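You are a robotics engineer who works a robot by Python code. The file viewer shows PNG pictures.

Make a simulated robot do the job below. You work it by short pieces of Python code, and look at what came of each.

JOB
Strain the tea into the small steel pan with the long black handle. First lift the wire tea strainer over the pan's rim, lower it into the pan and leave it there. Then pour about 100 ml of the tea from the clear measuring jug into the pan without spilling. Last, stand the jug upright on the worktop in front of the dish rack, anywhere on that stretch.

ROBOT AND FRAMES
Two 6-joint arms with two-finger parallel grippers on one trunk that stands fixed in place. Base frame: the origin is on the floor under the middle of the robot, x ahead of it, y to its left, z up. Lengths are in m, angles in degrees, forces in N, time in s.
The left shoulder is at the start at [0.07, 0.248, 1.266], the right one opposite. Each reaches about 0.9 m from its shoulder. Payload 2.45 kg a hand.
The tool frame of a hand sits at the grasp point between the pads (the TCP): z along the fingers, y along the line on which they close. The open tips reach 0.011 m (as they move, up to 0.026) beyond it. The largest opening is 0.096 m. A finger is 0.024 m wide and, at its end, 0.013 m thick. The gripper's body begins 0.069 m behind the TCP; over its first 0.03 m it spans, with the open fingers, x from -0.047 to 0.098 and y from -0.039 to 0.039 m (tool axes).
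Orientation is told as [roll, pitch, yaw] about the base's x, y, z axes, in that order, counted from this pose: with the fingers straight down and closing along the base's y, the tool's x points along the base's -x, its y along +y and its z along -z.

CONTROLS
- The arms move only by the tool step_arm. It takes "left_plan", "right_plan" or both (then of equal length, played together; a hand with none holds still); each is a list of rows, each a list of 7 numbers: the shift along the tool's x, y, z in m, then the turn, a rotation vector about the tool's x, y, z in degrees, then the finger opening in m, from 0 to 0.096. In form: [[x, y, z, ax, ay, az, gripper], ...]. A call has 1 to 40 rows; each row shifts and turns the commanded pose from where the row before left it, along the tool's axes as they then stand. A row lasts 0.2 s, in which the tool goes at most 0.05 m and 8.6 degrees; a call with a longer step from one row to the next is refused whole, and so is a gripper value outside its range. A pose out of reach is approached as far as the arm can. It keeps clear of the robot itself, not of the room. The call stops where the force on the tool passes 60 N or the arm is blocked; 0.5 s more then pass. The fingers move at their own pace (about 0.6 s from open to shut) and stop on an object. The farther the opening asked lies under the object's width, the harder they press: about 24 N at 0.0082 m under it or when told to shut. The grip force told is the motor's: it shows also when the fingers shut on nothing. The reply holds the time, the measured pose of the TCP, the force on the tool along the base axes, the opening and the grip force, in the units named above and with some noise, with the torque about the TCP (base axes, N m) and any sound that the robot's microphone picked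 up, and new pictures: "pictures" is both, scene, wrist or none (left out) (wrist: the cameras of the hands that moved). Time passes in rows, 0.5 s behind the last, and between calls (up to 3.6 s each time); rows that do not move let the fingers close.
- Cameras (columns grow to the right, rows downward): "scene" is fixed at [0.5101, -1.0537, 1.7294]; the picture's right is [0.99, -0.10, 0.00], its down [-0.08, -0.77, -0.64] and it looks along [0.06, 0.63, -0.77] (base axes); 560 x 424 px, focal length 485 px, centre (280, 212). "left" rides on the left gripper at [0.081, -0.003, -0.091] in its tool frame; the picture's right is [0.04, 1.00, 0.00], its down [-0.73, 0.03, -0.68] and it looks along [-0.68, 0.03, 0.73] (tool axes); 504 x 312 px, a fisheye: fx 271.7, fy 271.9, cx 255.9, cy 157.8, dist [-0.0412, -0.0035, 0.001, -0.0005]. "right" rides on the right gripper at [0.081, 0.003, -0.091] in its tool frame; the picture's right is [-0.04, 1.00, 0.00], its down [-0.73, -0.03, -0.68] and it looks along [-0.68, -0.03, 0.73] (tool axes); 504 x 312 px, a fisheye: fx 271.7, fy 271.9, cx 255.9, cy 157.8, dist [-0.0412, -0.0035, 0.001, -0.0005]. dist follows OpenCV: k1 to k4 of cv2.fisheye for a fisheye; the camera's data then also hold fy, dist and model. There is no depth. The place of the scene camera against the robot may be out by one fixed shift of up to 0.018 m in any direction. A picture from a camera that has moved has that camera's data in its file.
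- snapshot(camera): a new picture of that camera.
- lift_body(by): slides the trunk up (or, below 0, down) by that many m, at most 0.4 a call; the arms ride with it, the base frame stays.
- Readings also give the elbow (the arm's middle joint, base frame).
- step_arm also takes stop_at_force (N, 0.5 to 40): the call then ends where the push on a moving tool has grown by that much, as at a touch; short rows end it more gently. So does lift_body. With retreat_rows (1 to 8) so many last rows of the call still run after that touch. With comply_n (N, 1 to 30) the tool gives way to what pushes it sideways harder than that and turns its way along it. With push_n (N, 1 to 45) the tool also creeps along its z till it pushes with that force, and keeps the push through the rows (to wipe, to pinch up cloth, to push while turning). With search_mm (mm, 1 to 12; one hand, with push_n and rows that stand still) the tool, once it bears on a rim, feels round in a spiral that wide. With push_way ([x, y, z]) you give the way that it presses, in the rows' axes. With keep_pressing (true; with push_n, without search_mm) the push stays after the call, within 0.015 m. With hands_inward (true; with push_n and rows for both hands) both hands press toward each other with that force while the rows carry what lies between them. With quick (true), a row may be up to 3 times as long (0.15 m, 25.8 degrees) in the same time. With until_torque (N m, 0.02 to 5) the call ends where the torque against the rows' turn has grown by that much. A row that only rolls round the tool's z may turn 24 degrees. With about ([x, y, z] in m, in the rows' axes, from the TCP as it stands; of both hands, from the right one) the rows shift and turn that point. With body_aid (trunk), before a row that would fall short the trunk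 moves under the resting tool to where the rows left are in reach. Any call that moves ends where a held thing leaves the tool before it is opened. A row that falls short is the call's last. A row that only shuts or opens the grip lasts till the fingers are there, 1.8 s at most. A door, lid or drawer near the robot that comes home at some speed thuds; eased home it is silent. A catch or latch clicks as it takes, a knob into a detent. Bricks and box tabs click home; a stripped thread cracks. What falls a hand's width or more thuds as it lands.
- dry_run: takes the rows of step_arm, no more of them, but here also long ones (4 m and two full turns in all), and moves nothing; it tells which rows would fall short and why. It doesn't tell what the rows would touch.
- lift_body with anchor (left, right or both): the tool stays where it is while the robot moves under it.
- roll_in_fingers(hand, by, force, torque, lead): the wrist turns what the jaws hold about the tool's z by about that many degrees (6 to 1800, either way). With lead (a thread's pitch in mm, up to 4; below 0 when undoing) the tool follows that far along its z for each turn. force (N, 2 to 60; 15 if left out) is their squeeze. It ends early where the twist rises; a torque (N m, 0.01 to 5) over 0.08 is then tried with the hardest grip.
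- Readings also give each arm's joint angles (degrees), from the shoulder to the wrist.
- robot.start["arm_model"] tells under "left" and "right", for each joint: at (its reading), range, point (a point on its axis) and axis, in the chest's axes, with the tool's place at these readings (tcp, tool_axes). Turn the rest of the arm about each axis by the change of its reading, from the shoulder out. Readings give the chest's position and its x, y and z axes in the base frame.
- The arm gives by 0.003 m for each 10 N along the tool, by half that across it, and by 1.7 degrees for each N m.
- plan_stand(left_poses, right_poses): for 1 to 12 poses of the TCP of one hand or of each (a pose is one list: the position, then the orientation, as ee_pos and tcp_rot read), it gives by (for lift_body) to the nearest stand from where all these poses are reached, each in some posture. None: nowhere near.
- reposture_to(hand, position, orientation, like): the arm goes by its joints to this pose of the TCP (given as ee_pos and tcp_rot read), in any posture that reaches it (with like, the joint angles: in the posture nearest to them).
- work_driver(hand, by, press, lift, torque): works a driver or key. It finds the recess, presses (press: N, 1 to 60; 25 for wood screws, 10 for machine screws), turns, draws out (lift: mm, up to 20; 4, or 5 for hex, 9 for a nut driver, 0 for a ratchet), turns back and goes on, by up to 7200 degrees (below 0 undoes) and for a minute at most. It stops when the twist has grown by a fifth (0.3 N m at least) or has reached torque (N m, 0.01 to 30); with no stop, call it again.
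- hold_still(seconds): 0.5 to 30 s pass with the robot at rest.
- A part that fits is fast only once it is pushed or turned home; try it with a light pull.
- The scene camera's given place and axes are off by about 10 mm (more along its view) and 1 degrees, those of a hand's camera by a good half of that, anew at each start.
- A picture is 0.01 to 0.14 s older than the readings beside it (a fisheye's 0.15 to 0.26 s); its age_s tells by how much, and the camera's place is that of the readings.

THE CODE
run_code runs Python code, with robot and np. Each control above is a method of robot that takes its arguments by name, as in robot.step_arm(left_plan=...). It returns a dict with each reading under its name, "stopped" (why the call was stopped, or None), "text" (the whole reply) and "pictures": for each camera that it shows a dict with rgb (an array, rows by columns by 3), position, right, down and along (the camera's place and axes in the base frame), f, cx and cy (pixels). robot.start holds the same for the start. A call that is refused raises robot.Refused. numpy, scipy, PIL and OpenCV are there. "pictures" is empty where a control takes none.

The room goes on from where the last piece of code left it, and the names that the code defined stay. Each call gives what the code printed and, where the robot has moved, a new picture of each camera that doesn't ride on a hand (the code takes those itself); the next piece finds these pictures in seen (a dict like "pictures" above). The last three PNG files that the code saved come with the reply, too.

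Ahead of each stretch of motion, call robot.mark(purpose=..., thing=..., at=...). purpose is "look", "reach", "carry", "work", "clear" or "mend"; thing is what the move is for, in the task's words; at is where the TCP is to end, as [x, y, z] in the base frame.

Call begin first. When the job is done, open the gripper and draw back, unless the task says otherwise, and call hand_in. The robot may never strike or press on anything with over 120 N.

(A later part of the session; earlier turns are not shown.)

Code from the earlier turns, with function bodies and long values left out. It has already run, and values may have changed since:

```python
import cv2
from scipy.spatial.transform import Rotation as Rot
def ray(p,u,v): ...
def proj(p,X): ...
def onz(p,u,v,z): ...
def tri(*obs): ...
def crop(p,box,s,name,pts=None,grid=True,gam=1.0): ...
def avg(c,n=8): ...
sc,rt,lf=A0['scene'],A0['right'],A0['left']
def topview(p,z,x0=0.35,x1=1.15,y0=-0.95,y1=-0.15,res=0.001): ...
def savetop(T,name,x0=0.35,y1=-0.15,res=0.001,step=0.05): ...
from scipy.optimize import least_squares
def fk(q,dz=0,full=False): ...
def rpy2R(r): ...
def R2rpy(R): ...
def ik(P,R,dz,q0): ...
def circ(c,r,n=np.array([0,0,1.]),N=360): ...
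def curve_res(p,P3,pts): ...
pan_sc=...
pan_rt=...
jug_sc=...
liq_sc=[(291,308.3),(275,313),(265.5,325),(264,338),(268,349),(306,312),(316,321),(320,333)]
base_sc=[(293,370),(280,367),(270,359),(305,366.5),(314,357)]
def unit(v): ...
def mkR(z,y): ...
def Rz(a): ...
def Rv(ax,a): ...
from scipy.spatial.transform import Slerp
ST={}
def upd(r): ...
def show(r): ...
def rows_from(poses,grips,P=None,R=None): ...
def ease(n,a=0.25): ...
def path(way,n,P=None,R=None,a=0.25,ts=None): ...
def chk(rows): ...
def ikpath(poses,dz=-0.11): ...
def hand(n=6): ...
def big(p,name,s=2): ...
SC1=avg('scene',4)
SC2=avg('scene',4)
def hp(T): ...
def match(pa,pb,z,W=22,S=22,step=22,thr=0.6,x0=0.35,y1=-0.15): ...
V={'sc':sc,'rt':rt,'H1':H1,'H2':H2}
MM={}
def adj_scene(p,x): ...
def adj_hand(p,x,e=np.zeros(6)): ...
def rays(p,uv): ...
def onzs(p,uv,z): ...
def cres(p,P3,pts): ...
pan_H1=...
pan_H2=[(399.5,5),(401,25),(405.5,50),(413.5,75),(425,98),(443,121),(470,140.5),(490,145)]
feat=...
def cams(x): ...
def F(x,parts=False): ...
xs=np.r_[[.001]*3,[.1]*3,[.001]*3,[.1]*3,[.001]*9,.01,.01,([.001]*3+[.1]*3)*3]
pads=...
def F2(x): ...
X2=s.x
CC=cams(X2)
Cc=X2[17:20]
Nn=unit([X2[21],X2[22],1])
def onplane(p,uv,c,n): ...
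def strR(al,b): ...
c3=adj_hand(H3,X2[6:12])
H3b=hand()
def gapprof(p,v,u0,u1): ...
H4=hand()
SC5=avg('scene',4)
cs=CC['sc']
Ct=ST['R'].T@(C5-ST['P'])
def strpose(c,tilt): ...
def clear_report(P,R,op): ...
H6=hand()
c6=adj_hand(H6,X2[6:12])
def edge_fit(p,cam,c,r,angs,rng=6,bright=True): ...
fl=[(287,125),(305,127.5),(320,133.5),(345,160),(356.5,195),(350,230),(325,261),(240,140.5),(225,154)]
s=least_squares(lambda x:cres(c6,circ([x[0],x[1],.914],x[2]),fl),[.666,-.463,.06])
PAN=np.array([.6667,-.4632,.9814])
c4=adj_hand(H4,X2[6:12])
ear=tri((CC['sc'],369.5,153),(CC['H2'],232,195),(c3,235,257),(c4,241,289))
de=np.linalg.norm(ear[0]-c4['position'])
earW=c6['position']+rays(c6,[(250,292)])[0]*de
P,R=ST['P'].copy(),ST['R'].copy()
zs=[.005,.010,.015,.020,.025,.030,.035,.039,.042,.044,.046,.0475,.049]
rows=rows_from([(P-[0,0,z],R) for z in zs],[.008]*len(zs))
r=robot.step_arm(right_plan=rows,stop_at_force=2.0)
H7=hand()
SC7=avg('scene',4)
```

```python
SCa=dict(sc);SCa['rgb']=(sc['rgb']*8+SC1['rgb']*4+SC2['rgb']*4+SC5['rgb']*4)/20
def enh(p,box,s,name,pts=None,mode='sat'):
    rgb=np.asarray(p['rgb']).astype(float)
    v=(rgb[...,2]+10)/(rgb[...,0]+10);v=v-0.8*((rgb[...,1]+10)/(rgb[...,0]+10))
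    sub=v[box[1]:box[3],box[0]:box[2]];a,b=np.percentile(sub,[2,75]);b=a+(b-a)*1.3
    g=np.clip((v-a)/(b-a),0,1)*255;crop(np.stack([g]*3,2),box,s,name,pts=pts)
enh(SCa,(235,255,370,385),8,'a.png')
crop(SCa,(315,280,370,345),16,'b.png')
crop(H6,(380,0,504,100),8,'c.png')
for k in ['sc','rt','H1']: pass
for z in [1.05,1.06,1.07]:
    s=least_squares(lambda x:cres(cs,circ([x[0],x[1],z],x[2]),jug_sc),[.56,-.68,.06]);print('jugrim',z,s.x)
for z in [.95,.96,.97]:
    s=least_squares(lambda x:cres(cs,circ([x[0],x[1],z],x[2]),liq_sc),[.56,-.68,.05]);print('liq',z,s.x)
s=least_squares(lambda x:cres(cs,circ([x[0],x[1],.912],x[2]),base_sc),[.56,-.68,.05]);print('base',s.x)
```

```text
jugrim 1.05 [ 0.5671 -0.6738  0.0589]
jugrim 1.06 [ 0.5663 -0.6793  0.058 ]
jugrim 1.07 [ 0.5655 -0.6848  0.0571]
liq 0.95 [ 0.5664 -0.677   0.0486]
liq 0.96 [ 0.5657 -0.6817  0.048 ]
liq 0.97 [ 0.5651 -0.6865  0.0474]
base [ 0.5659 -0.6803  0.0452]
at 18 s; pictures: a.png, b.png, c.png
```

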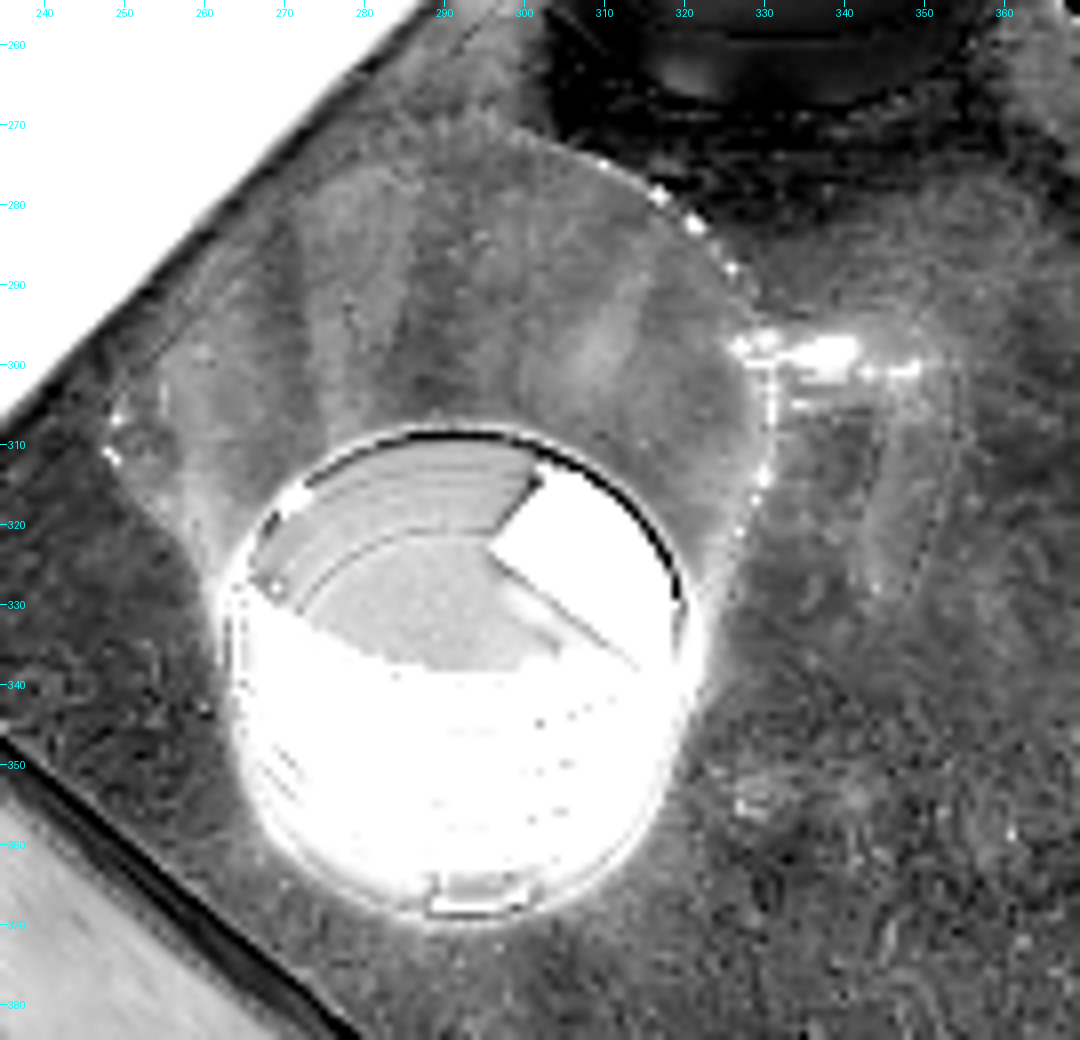

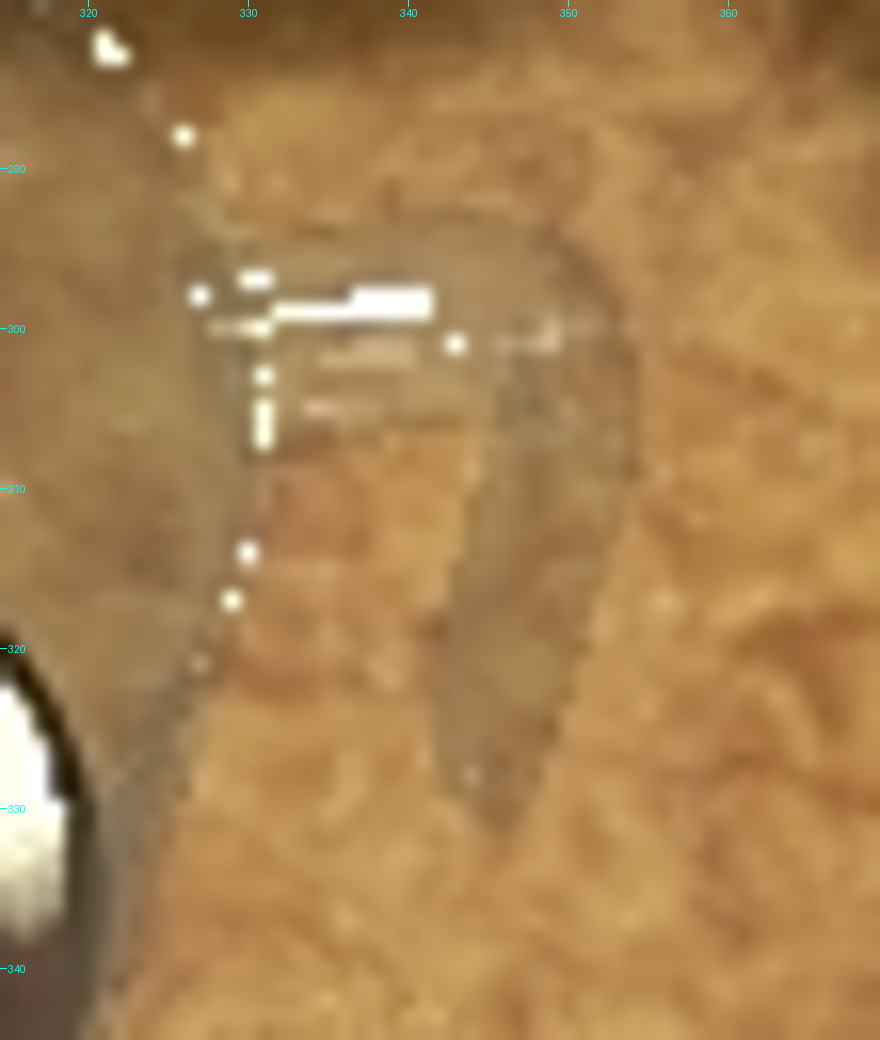

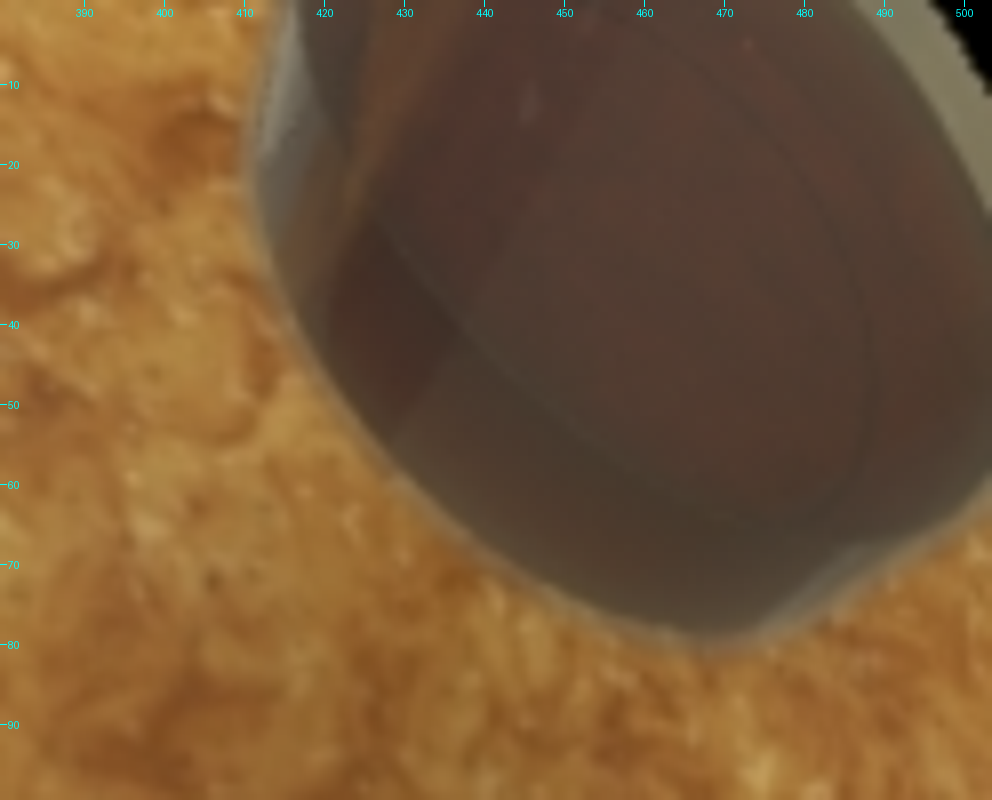

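```python
J=np.array([.5661,-.6803,.9103])
for nm,uv,z in [('spout',(247.7,310),1.06),('bar0',(331,301),1.055),('bar1',(343,299.7),1.055)]:
    w=onzs(cs,[uv],z)[0]-J;print(nm,w,np.degrees(np.arctan2(w[1],w[0])),np.linalg.norm(w[:2]))
for yaw in [2,4,6]:
    e=np.array([np.cos(np.radians(yaw)),np.sin(np.radians(yaw)),0]);m=np.array([-e[1],e[0],0])
    o=onplane(cs,[(354.3,304),(353.5,312),(351.5,320),(348,329),(345.7,331.5),(344.5,307),(342.3,315),(341.3,322),(342.3,329)],J,m)-J
    print(yaw,[(round(x@e,4),round(x[2],3)) for x in o])
```

```text
spout [-0.0704 -0.0051  0.1497] -175.8342156806017 0.07058999502931289
bar0 [0.0591 0.0034 0.1447] 3.3030114634116763 0.059239909826304234
bar1 [0.0781 0.0043 0.1447] 3.1317599387815394 0.07824010883242001
2 [(np.float64(0.0976), np.float64(0.13)), (np.float64(0.0996), np.float64(0.103)), (np.float64(0.0996), np.float64(0.075)), (np.float64(0.0974), np.float64(0.042)), (np.float64(0.0943), np.float64(0.034)), (np.float64(0.0826), np.float64(0.123)), (np.float64(0.0818), np.float64(0.097)), (np.float64(0.0827), np.float64(0.072)), (np.float64(0.0871), np.float64(0.045))]
4 [(np.float64(0.0992), np.float64(0.123)), (np.float64(0.1013), np.float64(0.096)), (np.float64(0.1013), np.float64(0.068)), (np.float64(0.0989), np.float64(0.035)), (np.float64(0.0958), np.float64(0.026)), (np.float64(0.0838), np.float64(0.118)), (np.float64(0.083), np.float64(0.091)), (np.float64(0.0839), np.float64(0.066)), (np.float64(0.0885), np.float64(0.038))]
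6 [(np.float64(0.101), np.float64(0.117)), (np.float64(0.1031), np.float64(0.089)), (np.float64(0.1031), np.float64(0.061)), (np.float64(0.1007), np.float64(0.027)), (np.float64(0.0975), np.float64(0.019)), (np.float64(0.0852), np.float64(0.112)), (np.float64(0.0844), np.float64(0.085)), (np.float64(0.0853), np.float64(0.059)), (np.float64(0.09), np.float64(0.031))]
at 18 s; pictures: none, as the robot has not moved
```

```python
def jugR(yaw,t):
    e=np.array([np.cos(np.radians(yaw)),np.sin(np.radians(yaw)),0]);a=np.array([e[1],-e[0],0])
    return mkR(a*np.cos(np.radians(t))-np.array([0,0,np.sin(np.radians(t))]),-e),e,a
Rg,e_,a_=jugR(3.5,32);Gj=J+e_*.093+[0,0,.10];Pg=Gj-Rg[:,2]*.006;prej=Pg-Rg[:,2]*.085
P,R=ST['P'].copy(),ST['R'].copy()
out=P-R[:,2]*.016+[0,0,.016]
robot.mark(purpose='clear',thing='wire tea strainer',at=[float(x) for x in out])
rows=rows_from([(P,R)]*3+[(P-R[:,2]*.003+[0,0,.003],R),(P-R[:,2]*.01+[0,0,.009],R),(out,R)],[.028]*6)
r=robot.step_arm(right_plan=rows);upd(r);show(r)
H8=hand();SC8=avg('scene',4)
crop(H8,(100,0,450,312),3,'a.png');crop(SC8,(270,150,400,290),6,'b.png')
print(Pg,prej)
```

```text
{'stopped': None, 'time_s': 20.4, 'ee_pos': [0.6645, -0.4831, 1.0146], 'tcp_rot': [-21.7, 46.8, 99.9], 'contact_force': [-0.8, 0.1, -0.6], 'moment': [-0.02, 0.02, 0.0], 'gripper_width': 0.028, 'grasp_force': 0.0, 'joint angles': [133.4, 17.1, 0.0, 97.1, -107.8, -39.3, -31.2], 'elbow': [0.3516, -0.3574, 1.3817], "right joints allow a turn about the tool's z of": [200.0, -140.0], 'chest position': [0.0046, -0.0007, 1.1562]}
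  > right joints allow a turn about the tool's z of: [200.0, -140.0]
[ 0.6586 -0.6695  1.0135] [ 0.6542 -0.5976  1.0585]
at 20 s; pictures: scene, a.png, b.png
```

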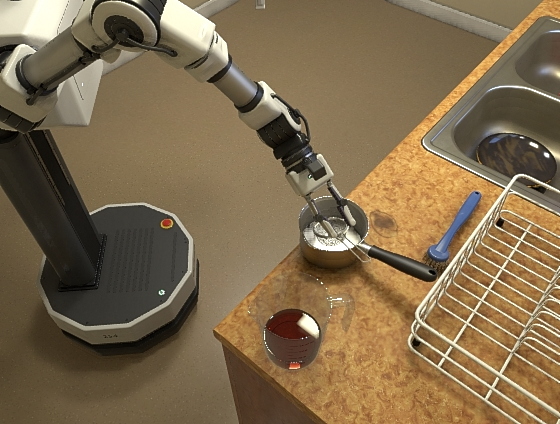

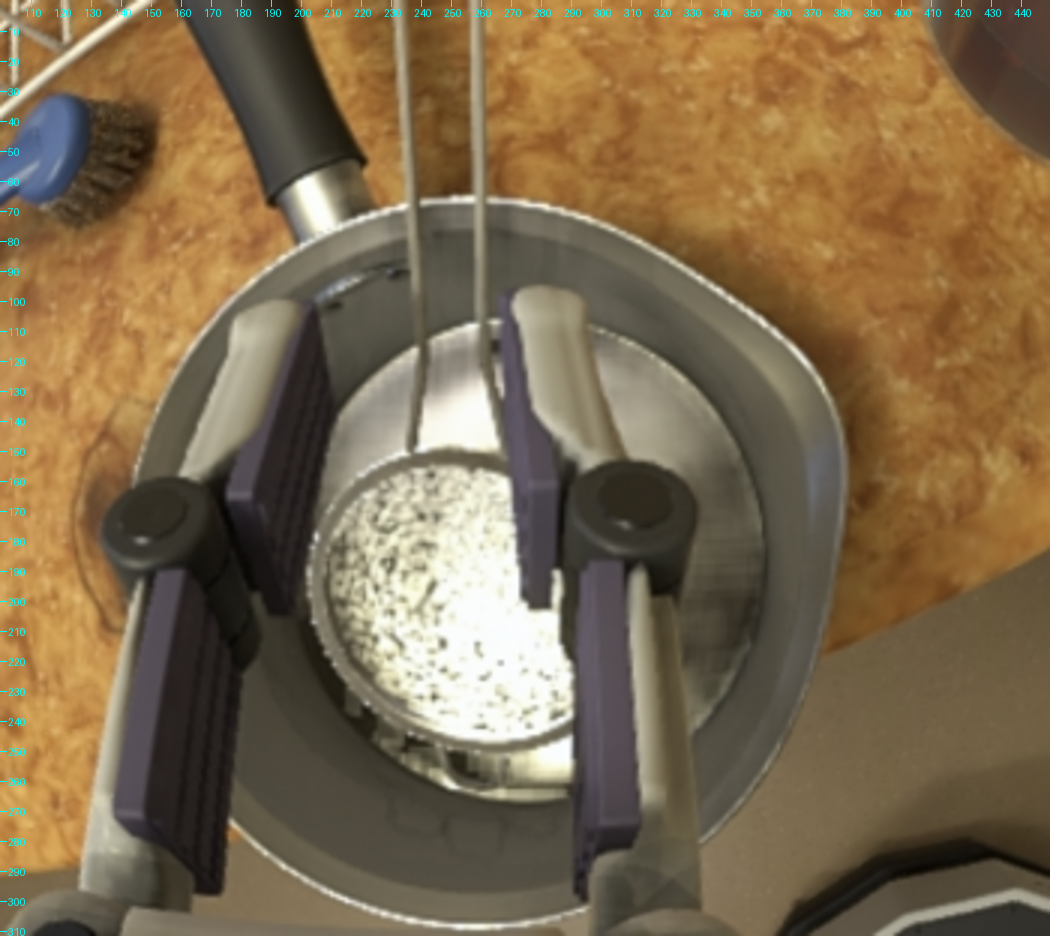

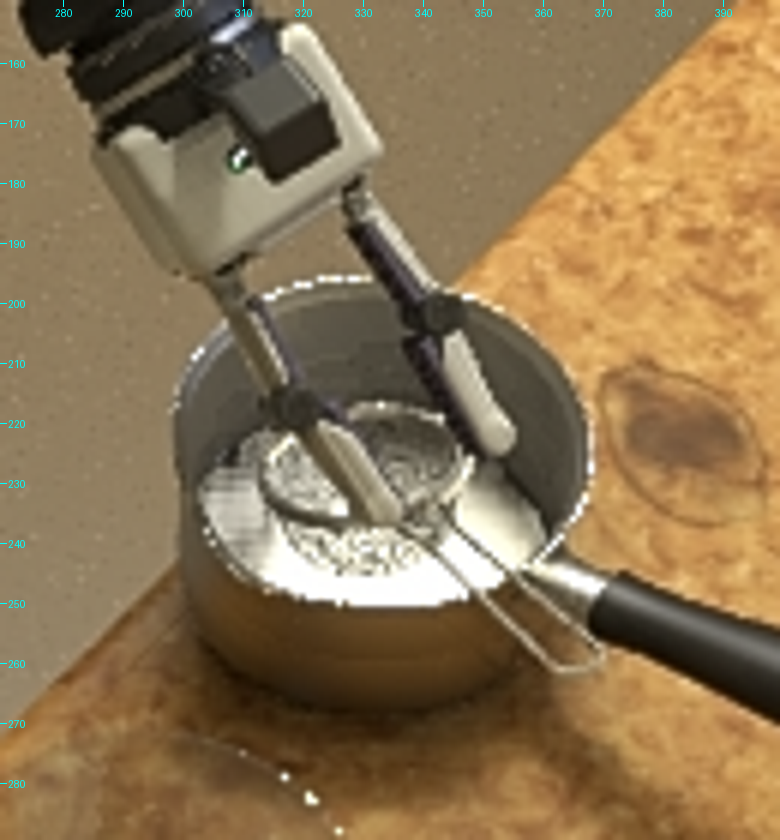

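```python
P,R=ST['P'].copy(),ST['R'].copy()
Rm=Slerp([0,1],Rot.from_matrix([R,Rg]))(0.4).as_matrix()
poses=path([(np.array([.659,-.512,1.058]),Rm),(prej,Rg)],10,a=.3);rows=rows_from(poses,[.028]*10);chk(rows)
for (P_,R_),q in zip(poses,ikpath(poses)): print((P_+R_[:,2]*.025).round(3),q.round(0))
robot.mark(purpose='reach',thing='clear measuring jug',at=[float(x) for x in Pg])
r=robot.step_arm(right_plan=rows);upd(r);show(r)
H9=hand(8);SC9=avg('scene',4);c9=adj_hand(H9,X2[6:12])
pts=np.r_[proj(c9,circ(J+[0,0,.152],.058,N=40)),proj(c9,circ(J,.0452,N=30)),proj(c9,np.array([J+e_*.093+[0,0,z] for z in (.04,.06,.08,.1,.12,.135)]))]
crop(H9,(100,0,504,312),3,'a.png',pts=pts);crop(H9,(180,0,340,200),6,'b.png');crop(SC9,(240,170,400,380),5,'c.png')
```

```text
rows 10 max step 0.0199 3.85
[ 0.676 -0.5    1.004] [ 133.   17.    0.   96. -105.  -40.  -34.    0.]
[ 0.674 -0.505  1.016] [ 134.   16.    0.   95. -101.  -41.  -38.    0.]
[ 0.671 -0.515  1.032] [135.  16.   0.  92. -95. -44. -44.   0.]
[ 0.668 -0.527  1.042] [134.  16.   0.  90. -91. -48. -48.   0.]
[ 0.665 -0.541  1.043] [133.  16.   0.  87. -88. -51. -51.   0.]
[ 0.662 -0.558  1.044] [131.  17.   0.  83. -86. -54. -53.   0.]
[ 0.66  -0.578  1.044] [129.  18.   0.  79. -85. -58. -56.   0.]
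[ 0.657 -0.598  1.045] [127.  19.   0.  75. -84. -60. -59.   0.]
[ 0.656 -0.612  1.045] [125.  20.   0.  72. -83. -62. -61.   0.]
[ 0.656 -0.619  1.045] [124.  20.   0.  70. -83. -63. -62.   0.]
{'stopped': None, 'time_s': 23.4, 'ee_pos': [0.655, -0.596, 1.0588], 'tcp_rot': [0.1, 57.9, 93.3], 'contact_force': [0.6, -0.4, -0.5], 'moment': [-0.02, 0.0, -0.01], 'gripper_width': 0.028, 'grasp_force': 0.0, 'joint angles': [125.1, 19.9, 0.0, 71.2, -82.9, -63.2, -61.2], 'elbow': [0.3735, -0.373, 1.3331], "right joints allow a turn about the tool's z of": [230.0, -110.0], 'chest position': [0.0048, -0.0009, 1.1562]}
  > right joints allow a turn about the tool's z of: [230.0, -110.0]
at 23 s; pictures: scene, a.png, b.png, c.png
```

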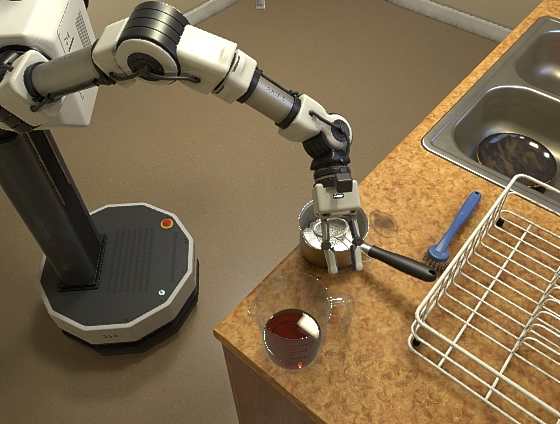

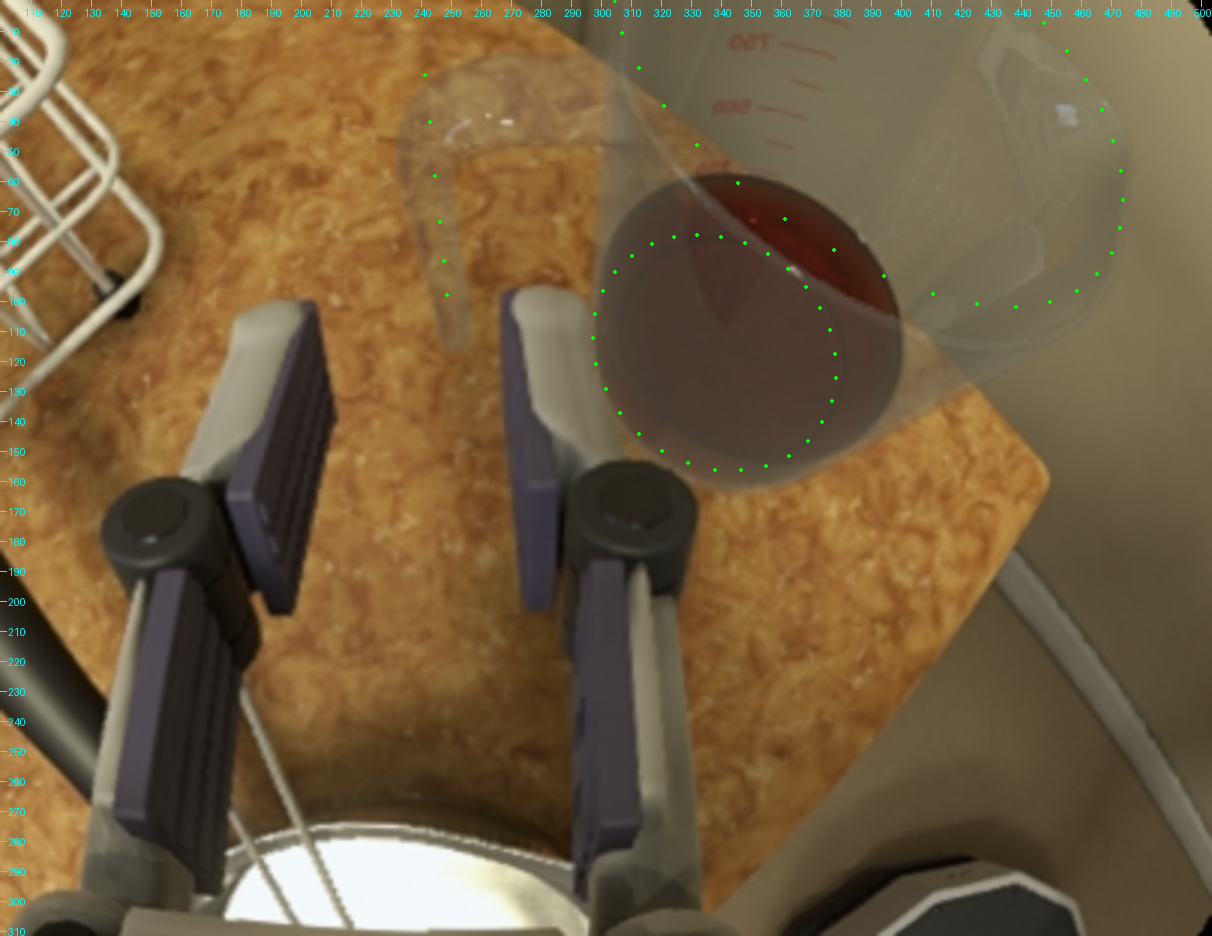

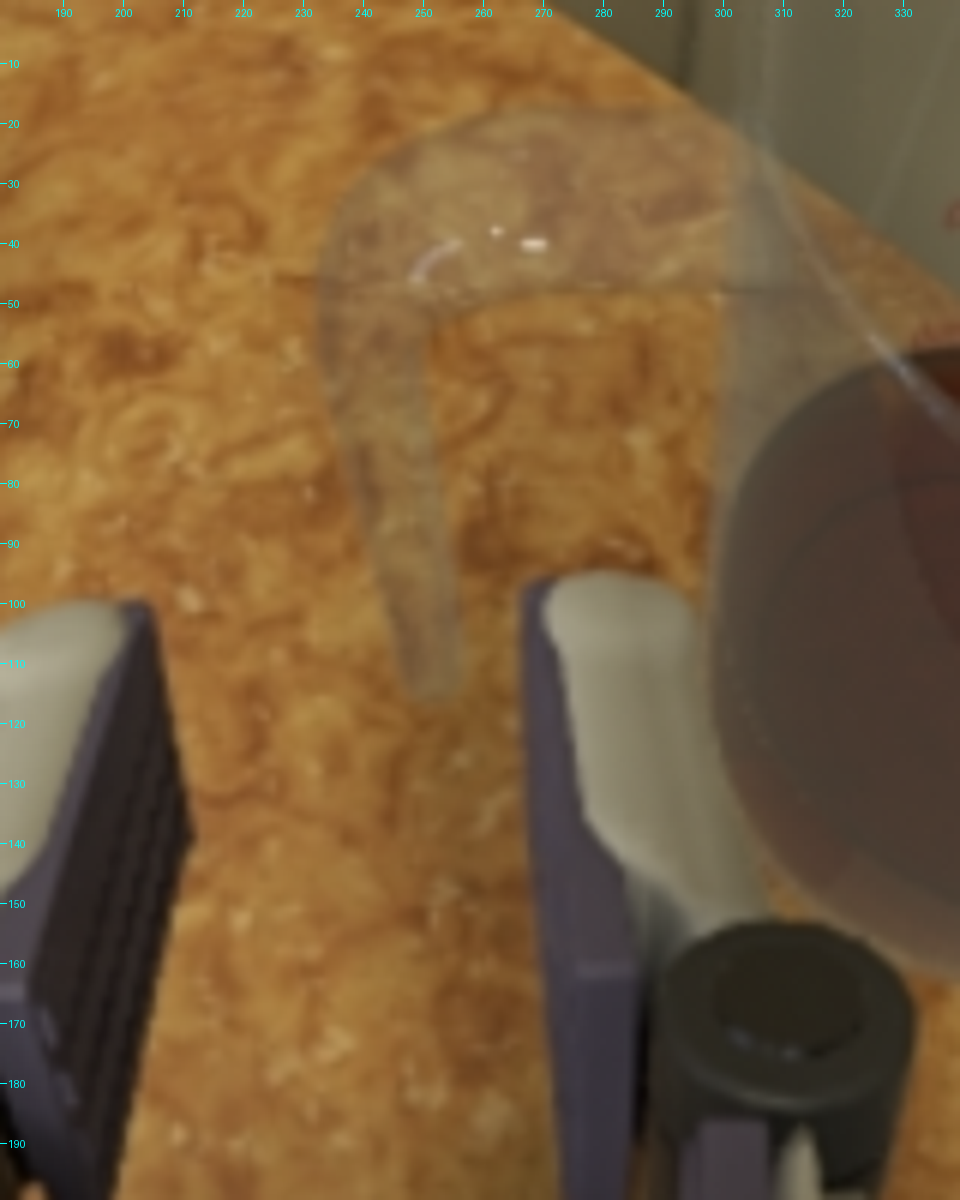

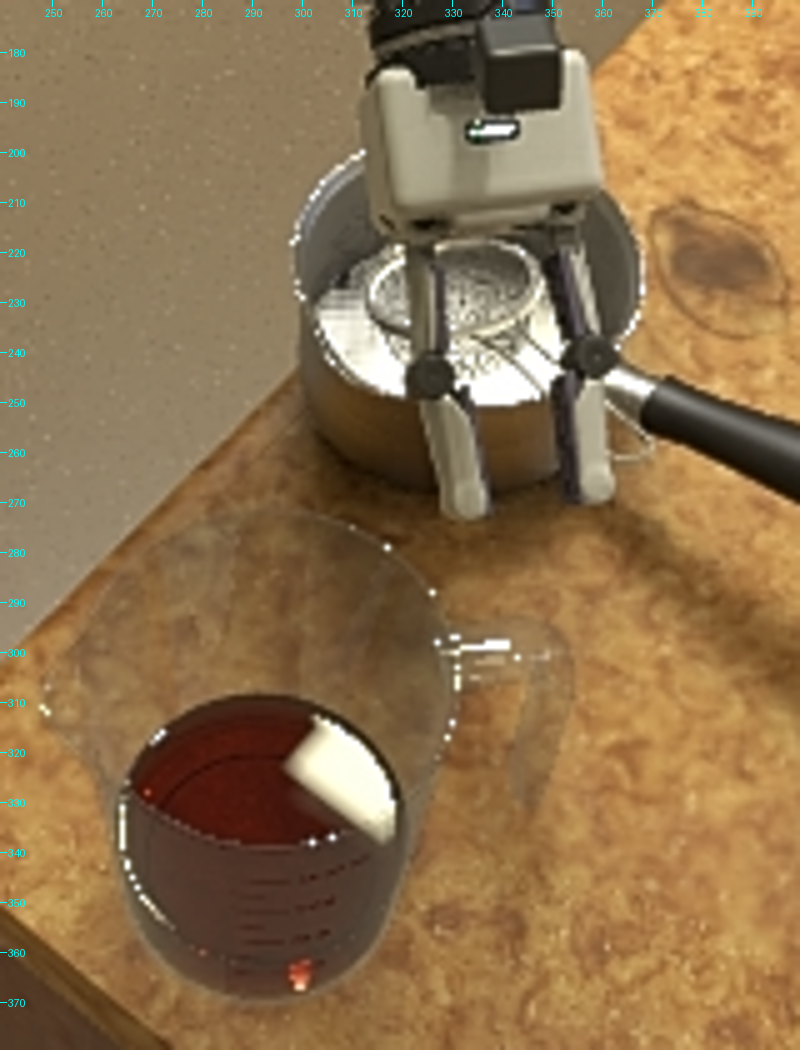

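```python
def stretch(p,box,s,name,pts=None):
    rgb=np.asarray(p['rgb']).astype(np.float32);bl=cv2.GaussianBlur(rgb,(0,0),6);o=np.clip(bl*0.9+(rgb-bl)*3.5+25,0,255);crop(o,box,s,name,pts=pts)
H9=hand(24);c9=adj_hand(H9,X2[6:12])
stretch(H9,(285,0,504,175),6,'a.png');stretch(SCa,(240,260,360,380),9,'b.png');stretch(rt,(55,60,180,190),8,'c.png')
```

```text
at 23 s; pictures: a.png, b.png, c.png
```

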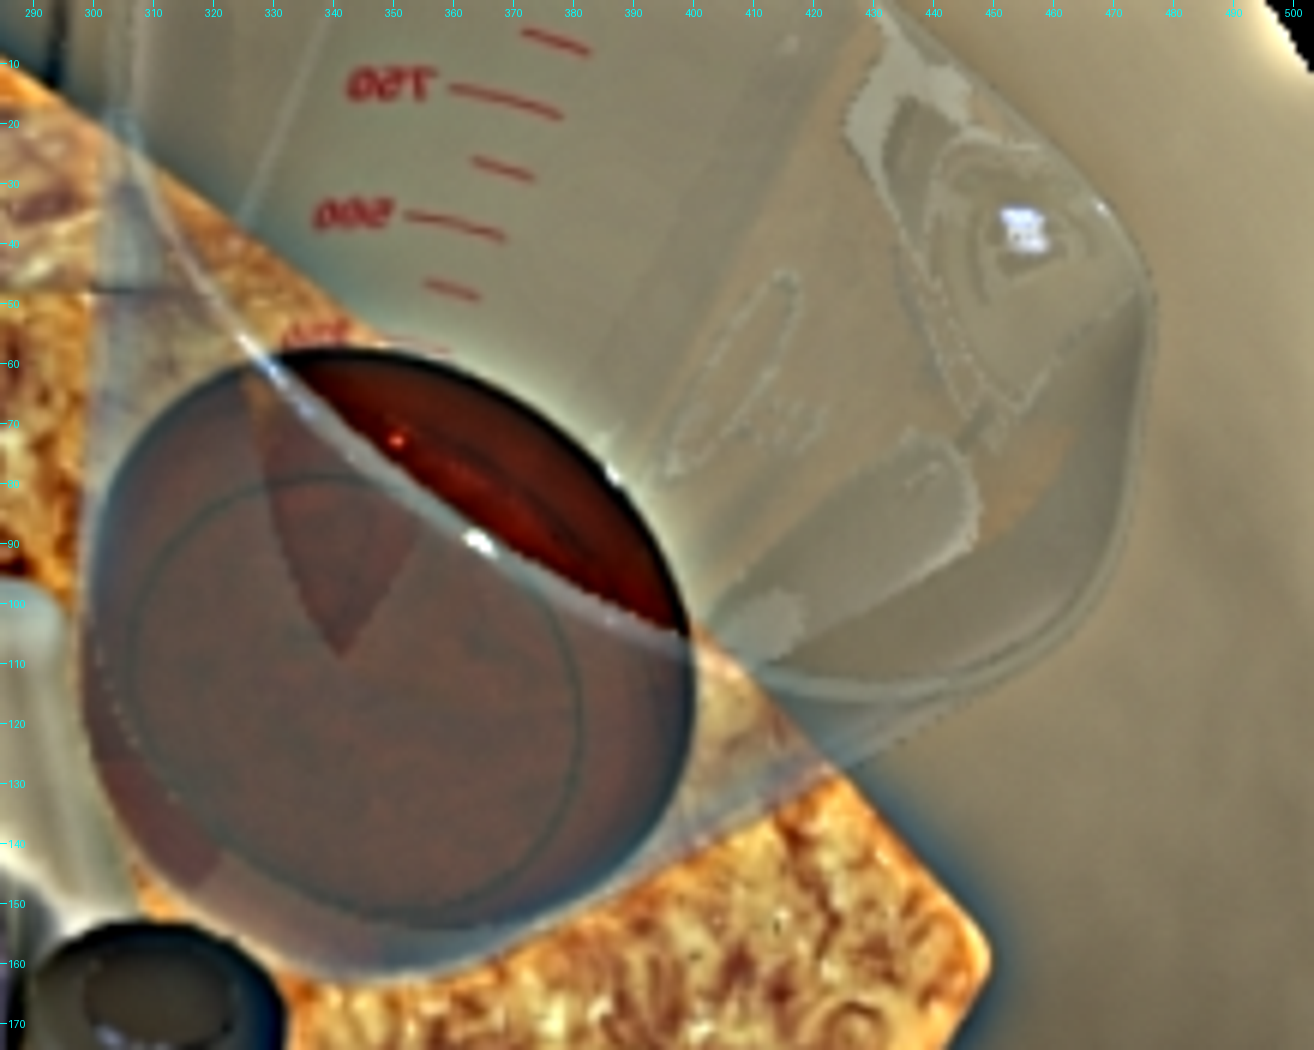

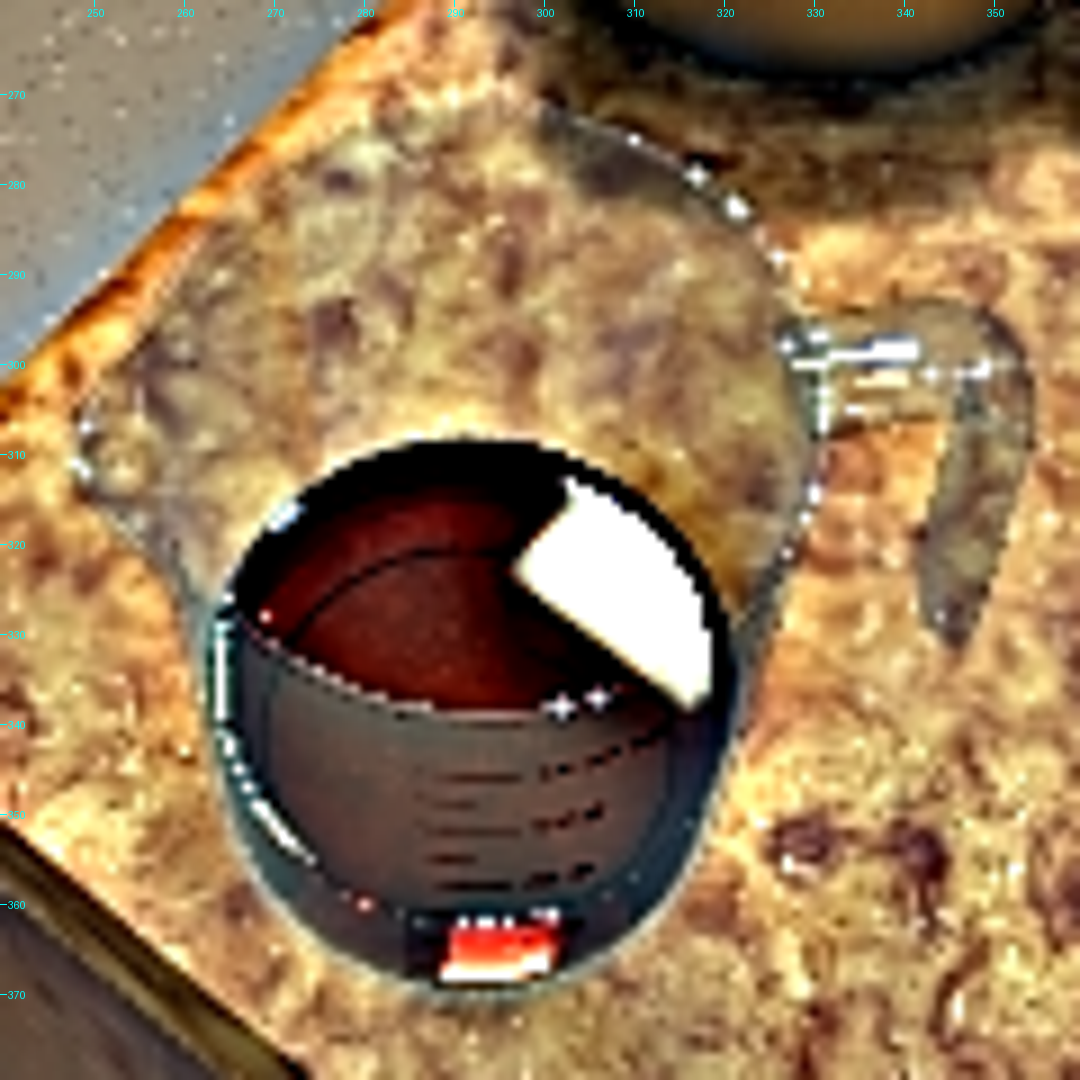

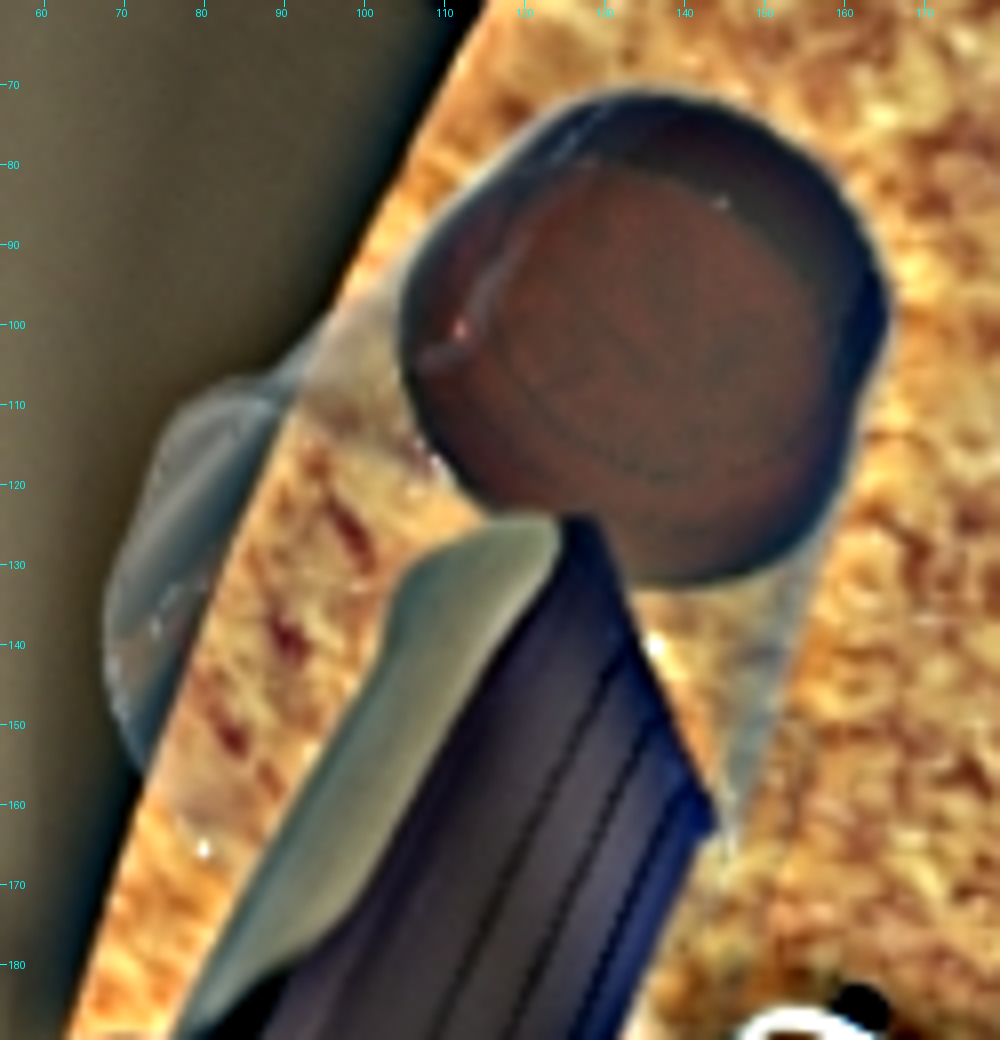

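```python
V.update(H3=H3b,H6=H6,H8=H8,H9=H9)
hn=['rt','H1','H2','H3','H6','H8','H9']
V0={'sc':adj_scene(sc,X2[:6])};V0.update({k:adj_hand(V[k],X2[6:12]) for k in hn})
for a_,b_ in [('sc','H9'),('sc','H6'),('sc','H8'),('rt','H9'),('H1','H9'),('H6','H9'),('H2','H6'),('H2','H3'),('rt','H6'),('H6','H8')]:
    o=match(V0[a_],V0[b_],0.9103,W=16,S=12,step=20,thr=.7);MM[(a_,b_)]=o
    if len(o): print(a_,b_,len(o),np.median([(m[3]-m[2])[:2] for m in o],0)*1000)
MU={k:(np.array([m[0] for m in o]),np.array([m[1] for m in o])) for k,o in MM.items() if len(o)}
JR={'sc':[(310,275),(317,279),(321.5,282.5),(326,288),(331,305),(330,314),(329,317),(306,337),(302,338),(290,338.7),(278,335),(268,329),(290,272)],
    'H9':[(304.5,5),(307.5,27),(315,43),(325,56.5),(335,67),(350,80),(364.5,89.5),(385,101.5),(398,107),(420,113.5),(436,114.5),(450,110.5)]}
JL={'sc':[(291,308.3),(275,313),(265.5,325),(264,338),(268,349),(306,312),(316,321),(320,333)],
    'H9':[(305,77),(313,67.5),(322,61.5),(341,57.2),(360,60.5),(378,70),(392,86),(398.5,102),(400.3,115),(397.5,130),(390,141.5)],
    'rt':[(104.5,100),(107,112),(113,122),(136,133),(146,132),(155,127)]}
JF={'sc':[(272.5,330),(280,323),(290,320.5)],'H9':[(306,112),(310,95),(320,84),(340,78.8),(378,105),(381,120),(378,137),(369,149),(355,154),(340,152),(320,139)],'rt':[(120,108),(130,117),(138,119)]}
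JB={'sc':[(293,370),(280,367),(270,359),(305,366.5),(314,357)],'H9':[(310,146),(330,160.5),(346,163.3),(360,161)],'rt':[(135,70.3),(148,73),(158,81),(165,93)],'H6':[(415.5,38),(428,58),(445,73),(465,80.5)]}
PANS={'sc':[p for p in pan_sc if not(p[0]<312 and p[1]>225)],'rt':[p for p in pan_rt if not(p[0]<245 and p[1]<155)],'H1':[p for p in pan_H1 if not(p[0]<245 and p[1]<215)],'H2':pan_H2,
      'H6':[(196.5,283.7),(218.2,299.7),(347.6,280.1),(365.2,256),(333.7,117),(279.4,95.2),(251,96.1)],'H8':[(260,65),(300,72),(200,81),(170,107),(150,140),(200,293),(255,308.5),(345,268),(370,232)]}
feat['foot1']={'sc':(416,343),'rt':(162,186),'H9':(137.5,97.5)}
nb=23+6*len(hn)
def F3(x,parts=False):
    c=cams(x);R_=F(x[:nb],True);w,L,zt2,zt1=x[nb:nb+4];j=x[nb+4:];o=[(w-.0115)/.0007,(zt1-.011)/.0008]
    for k,(op,pp) in pads.items():
        zt=zt1 if k=='H1' else zt2;cam=adj_hand(V[k],x[6:12])
        for sgn,pl in zip([-1,1],pp):
            Pt=np.array([[w,sgn*op/2,zt],[-w,sgn*op/2,zt],[w,sgn*op/2,zt-L],[-w,sgn*op/2,zt-L]])
            o+=list((proj(cam,V[k]['P']+Pt@V[k]['R'].T)-np.array(pl)).ravel()/2.0)
    R_['pads']=np.array(o)
    for nm,D,z,r in [('JR',JR,j[2],j[3]),('JL',JL,j[4],j[5]),('JF',JF,j[6],j[7]),('JB',JB,x[12]+.002,j[8])]:
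        cc=circ([j[0],j[1],z],r);R_[nm]=np.concatenate([cres(c[k],cc,v) for k,v in D.items()])/.6
    return R_ if parts else np.concatenate(list(R_.values()))
pads={'H1':pads['H1'],'H9':(0.028,[[(204,99.3),(211.7,139),(182,164.5),(196.5,204)],[(266.7,96.3),(267.5,136),(275.3,161.5),(274,203)]])}
x0=np.r_[X2[:23],np.zeros(6*len(hn)),X2[-4:],.566,-.676,1.058,.057,.95,.048,.914,.043,.045]
xs3=np.r_[xs[:23],([.001]*3+[.1]*3)*len(hn),[.001]*13]
s=least_squares(F3,x0,x_scale=xs3,loss='soft_l1',max_nfev=40);X3=s.x;sd=np.sqrt(np.diag(np.linalg.inv(s.jac.T@s.jac)))
print('scene',X3[:6],sd[:6]);print('mount',X3[6:12],sd[6:12]);print('z',X3[12],sd[12]);print('pan',X3[13:17]);print('ring',X3[17:23]);print(X3[23:nb].reshape(-1,6));print('pads',X3[nb:nb+4]);print('jug',X3[nb+4:],sd[nb+4:])
PR=F3(X3,True);print({k:round(float(np.median(np.abs(v))),2) for k,v in PR.items()});print((PR['pads']*2).round(1))
```

```text
sc H9 50 [-3.8592  0.3142]
sc H6 100 [-4.7007 -3.4899]
sc H8 95 [-4.9305 -3.0818]
rt H9 29 [-5.0387  1.4781]
H1 H9 26 [-3.6989  0.1091]
H6 H9 22 [-2.961  -0.5403]
H2 H6 40 [-5.952  -5.7839]
H2 H3 40 [1.1298 1.0976]
rt H6 91 [-5.0143 -0.1844]
H6 H8 130 [-0.3538  0.8209]
scene [ 0.0014  0.0117 -0.0046  0.0078 -0.044   0.8546] [0.0019 0.0018 0.0021 0.072  0.0788 0.126 ]
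mount [ 0.0078 -0.0006  0.0119 -0.4069  0.1022  0.1972] [0.0004 0.0005 0.0009 0.0636 0.0752 0.117 ]
z 0.9109437087703692 0.0011026711412086263
pan [ 0.6656 -0.4632  0.9819  0.0685]
ring [ 0.7935 -0.2993  0.9459  0.0342  0.0472 -0.3108]
[[-0.0005  0.0024  0.0001  0.0681  0.0059  0.1319]
 [ 0.0001  0.0007 -0.0001  0.1201 -0.0892  0.1058]
 [ 0.0017 -0.0005 -0.0009 -0.0096  0.0277  0.0174]
 [-0.0005 -0.0022  0.0003 -0.0176 -0.0044 -0.0305]
 [-0.0009 -0.0002  0.0012  0.0422 -0.0708  0.0072]
 [ 0.0004 -0.0001  0.0002 -0.0466 -0.0838  0.0568]
 [ 0.0002  0.0002 -0.0009 -0.0145 -0.164  -0.0487]]
pads [0.0114 0.0417 0.0217 0.011 ]
jug [ 0.5642 -0.6756  1.0557  0.0584  0.9498  0.0493  0.9214  0.0407  0.0485] [0.0007 0.0008 0.0011 0.0003 0.0013 0.0004 0.0013 0.0003 0.0003]
{'prior': 0.48, 'scrt': 0.11, 'scH1': 0.14, 'scH2': 0.13, 'rtH1': 0.09, 'H2rt': 0.19, 'scH9': 0.09, 'scH6': 0.08, 'scH8': 0.08, 'rtH9': 0.08, 'H1H9': 0.08, 'H6H9': 0.06, 'H2H6': 0.1, 'H2H3': 0.1, 'rtH6': 0.1, 'H6H8': 0.05, 'pan': 0.32, 'ring': 0.51, 'feat': 0.31, 'pads': 0.44, 'JR': 0.63, 'JL': 0.37, 'JF': 0.56, 'JB': 0.54}
[-0.2  0.   1.3  1.5  0.1 -0.1  4.1 -0.2  3.4  0.4  0.2  1.7  0.3 -0.3 -5.   0.3 -3.1  1.1 -0.7 -0.6 -1.3 -1.   2.8 -0.6  1.6  1.7 -0.9 -0.7 -0.8 -0.  -5.5
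 -0.1 -4.   1.5]
at 23 s; pictures: none, as the robot has not moved
```

```python
CC=cams(X3);cs=CC['sc'];c9=CC['H9'];MT=X3[6:12];ZT=X3[12];jj=X3[nb+4:];J=np.array([jj[0],jj[1],ZT])
def rel(w): 
    w=np.array(w)-J;return round(np.degrees(np.arctan2(w[1],w[0])),1),round(np.linalg.norm(w[:2]),4),round(w[2],4)
t=tri((cs,345.3,329),(c9,251.8,113));print('end',t,rel(t[0]))
t=tri((cs,337,300.3),(c9,285,33));print('bar',t,rel(t[0]))
t=tri((cs,247.3,310),(c9,476,48));print('spout',t,rel(t[0]))
print('spout on rim z',rel(onzs(cs,[(247.3,310)],jj[2])[0]),rel(onzs(c9,[(476,48)],jj[2])[0]))
def oncone(p,uv,far=True):
    d=rays(p,[uv])[0];o=p['position'];ts=np.linspace(.02,1.2,12000);W=o+ts[:,None]*d;hgt=W[:,2]-ZT
    rr=np.interp(hgt,[-1,0,.039,.145,1],[.047,.047,.0505,.0585,.0585]);ins=np.where((np.linalg.norm((W-J)[:,:2],axis=1)<rr)&(hgt>0)&(hgt<.146))[0]
    return W[ins[-1] if far else ins[0]]
for ml,uv in [(250,(355,57)),(375,(360,48)),(500,(360,36.5)),(625,(368,27.5)),(750,(369,16)),(875,(377,6.5)),('liq',(355,59.3))]: print(ml,rel(oncone(c9,uv)))
for yaw in [3,4]:
    e=np.array([np.cos(np.radians(yaw)),np.sin(np.radians(yaw)),0]);m=np.array([-e[1],e[0],0])
    for nm,pp in [('outer',[(233,45),(232.7,55),(235,68),(238,80),(241.5,95),(246,112)]),('inner',[(250,55),(251,65),(253,80),(255.5,95),(257,112)])]:
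        o=onplane(c9,pp,J,m)-J;print(yaw,nm,[(float(round(x@e,4)),float(round(x[2],3))) for x in o])
    o=onplane(cs,[(354.3,304),(353.5,312),(351.5,320),(348,329),(344.5,307),(342.3,315),(341.3,322),(342.3,329)],J,m)-J
    print(yaw,'scene',[(float(round(x@e,4)),float(round(x[2],3))) for x in o])
```

```text
end (array([ 0.6583, -0.6673,  0.9345]), [0.0015, 0.0015]) (np.float64(5.0), np.float64(0.0945), np.float64(0.0236))
bar (array([ 0.6336, -0.6694,  1.0441]), [0.001, 0.001]) (np.float64(5.1), np.float64(0.0697), np.float64(0.1332))
spout (array([ 0.4919, -0.6787,  1.0529]), [0.0008, 0.0008]) (np.float64(-177.5), np.float64(0.0723), np.float64(0.142))
spout on rim z (np.float64(-175.8), np.float64(0.0718), np.float64(0.1448)) (np.float64(-180.0), np.float64(0.0694), np.float64(0.1448))
250 (np.float64(-99.4), np.float64(0.0506), np.float64(0.0407))
375 (np.float64(-100.6), np.float64(0.0517), np.float64(0.0552))
500 (np.float64(-95.9), np.float64(0.0528), np.float64(0.0703))
625 (np.float64(-100.1), np.float64(0.0538), np.float64(0.0839))
750 (np.float64(-96.9), np.float64(0.0549), np.float64(0.0974))
875 (np.float64(-100.6), np.float64(0.0558), np.float64(0.1101))
liq (np.float64(-100.4), np.float64(0.0503), np.float64(0.0373))
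3 outer [(0.0997, 0.12), (0.101, 0.109), (0.1011, 0.094), (0.1006, 0.077), (0.1, 0.053), (0.0986, 0.018)]
3 inner [(0.0899, 0.108), (0.0898, 0.097), (0.0894, 0.076), (0.0884, 0.052), (0.0883, 0.017)]
3 scene [(0.0999, 0.118), (0.1019, 0.091), (0.1018, 0.062), (0.0995, 0.029), (0.0844, 0.112), (0.0836, 0.085), (0.0844, 0.06), (0.089, 0.032)]
4 outer [(0.0994, 0.122), (0.1007, 0.112), (0.1008, 0.096), (0.1003, 0.08), (0.0997, 0.056), (0.0984, 0.022)]
4 inner [(0.0898, 0.11), (0.0897, 0.099), (0.0893, 0.079), (0.0883, 0.055), (0.0882, 0.021)]
4 scene [(0.1008, 0.115), (0.1028, 0.087), (0.1027, 0.058), (0.1003, 0.025), (0.0851, 0.109), (0.0842, 0.082), (0.0851, 0.056), (0.0897, 0.029)]
at 23 s; pictures: none, as the robot has not moved
```

```python
Rg,e_,a_=jugR(4.3,32);Gj=J+e_*.0952+[0,0,.095];Pg=Gj-Rg[:,2]*.005
print(Pg,ST['R'].T@(Pg-ST['P']))
poses=path([(Pg-Rg[:,2]*.045,Rg),(Pg,Rg)],9,a=.4);rows=rows_from(poses,[.028]*9);chk(rows)
robot.mark(purpose='reach',thing='clear measuring jug',at=[float(x) for x in Pg])
r=robot.step_arm(right_plan=rows);upd(r);show(r)
H10=hand(8);SC10=avg('scene',4);c10=adj_hand(H10,MT)
pts=proj(c10,np.array([J+e_*.0952+[0,0,z] for z in (.03,.05,.07,.095,.11)]))
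crop(H10,(130,0,504,312),3,'a.png',pts=pts);crop(SC10,(240,210,400,380),6,'b.png')
print(ST['R'].T@(Gj-ST['P']))
```

```text
[ 0.6588 -0.6642  1.0086] [-0.0062  0.      0.0845]
rows 9 max step 0.0139 0.38
{'stopped': None, 'time_s': 25.7, 'ee_pos': [0.6598, -0.6639, 1.0089], 'tcp_rot': [-0.4, 58.1, 94.1], 'contact_force': [0.0, 0.1, 0.1], 'moment': [0.05, 0.02, 0.03], 'gripper_width': 0.028, 'grasp_force': 0.0, 'joint angles': [117.2, 26.0, 0.0, 62.4, -87.0, -57.2, -63.5], 'elbow': [0.3827, -0.4113, 1.2803], "right joints allow a turn about the tool's z of": [230.0, -100.0], 'chest position': [0.0049, -0.0008, 1.1564]}
  > right joints allow a turn about the tool's z of: [230.0, -100.0]
[-0.0002  0.0011  0.0053]
at 26 s; pictures: scene, a.png, b.png
```

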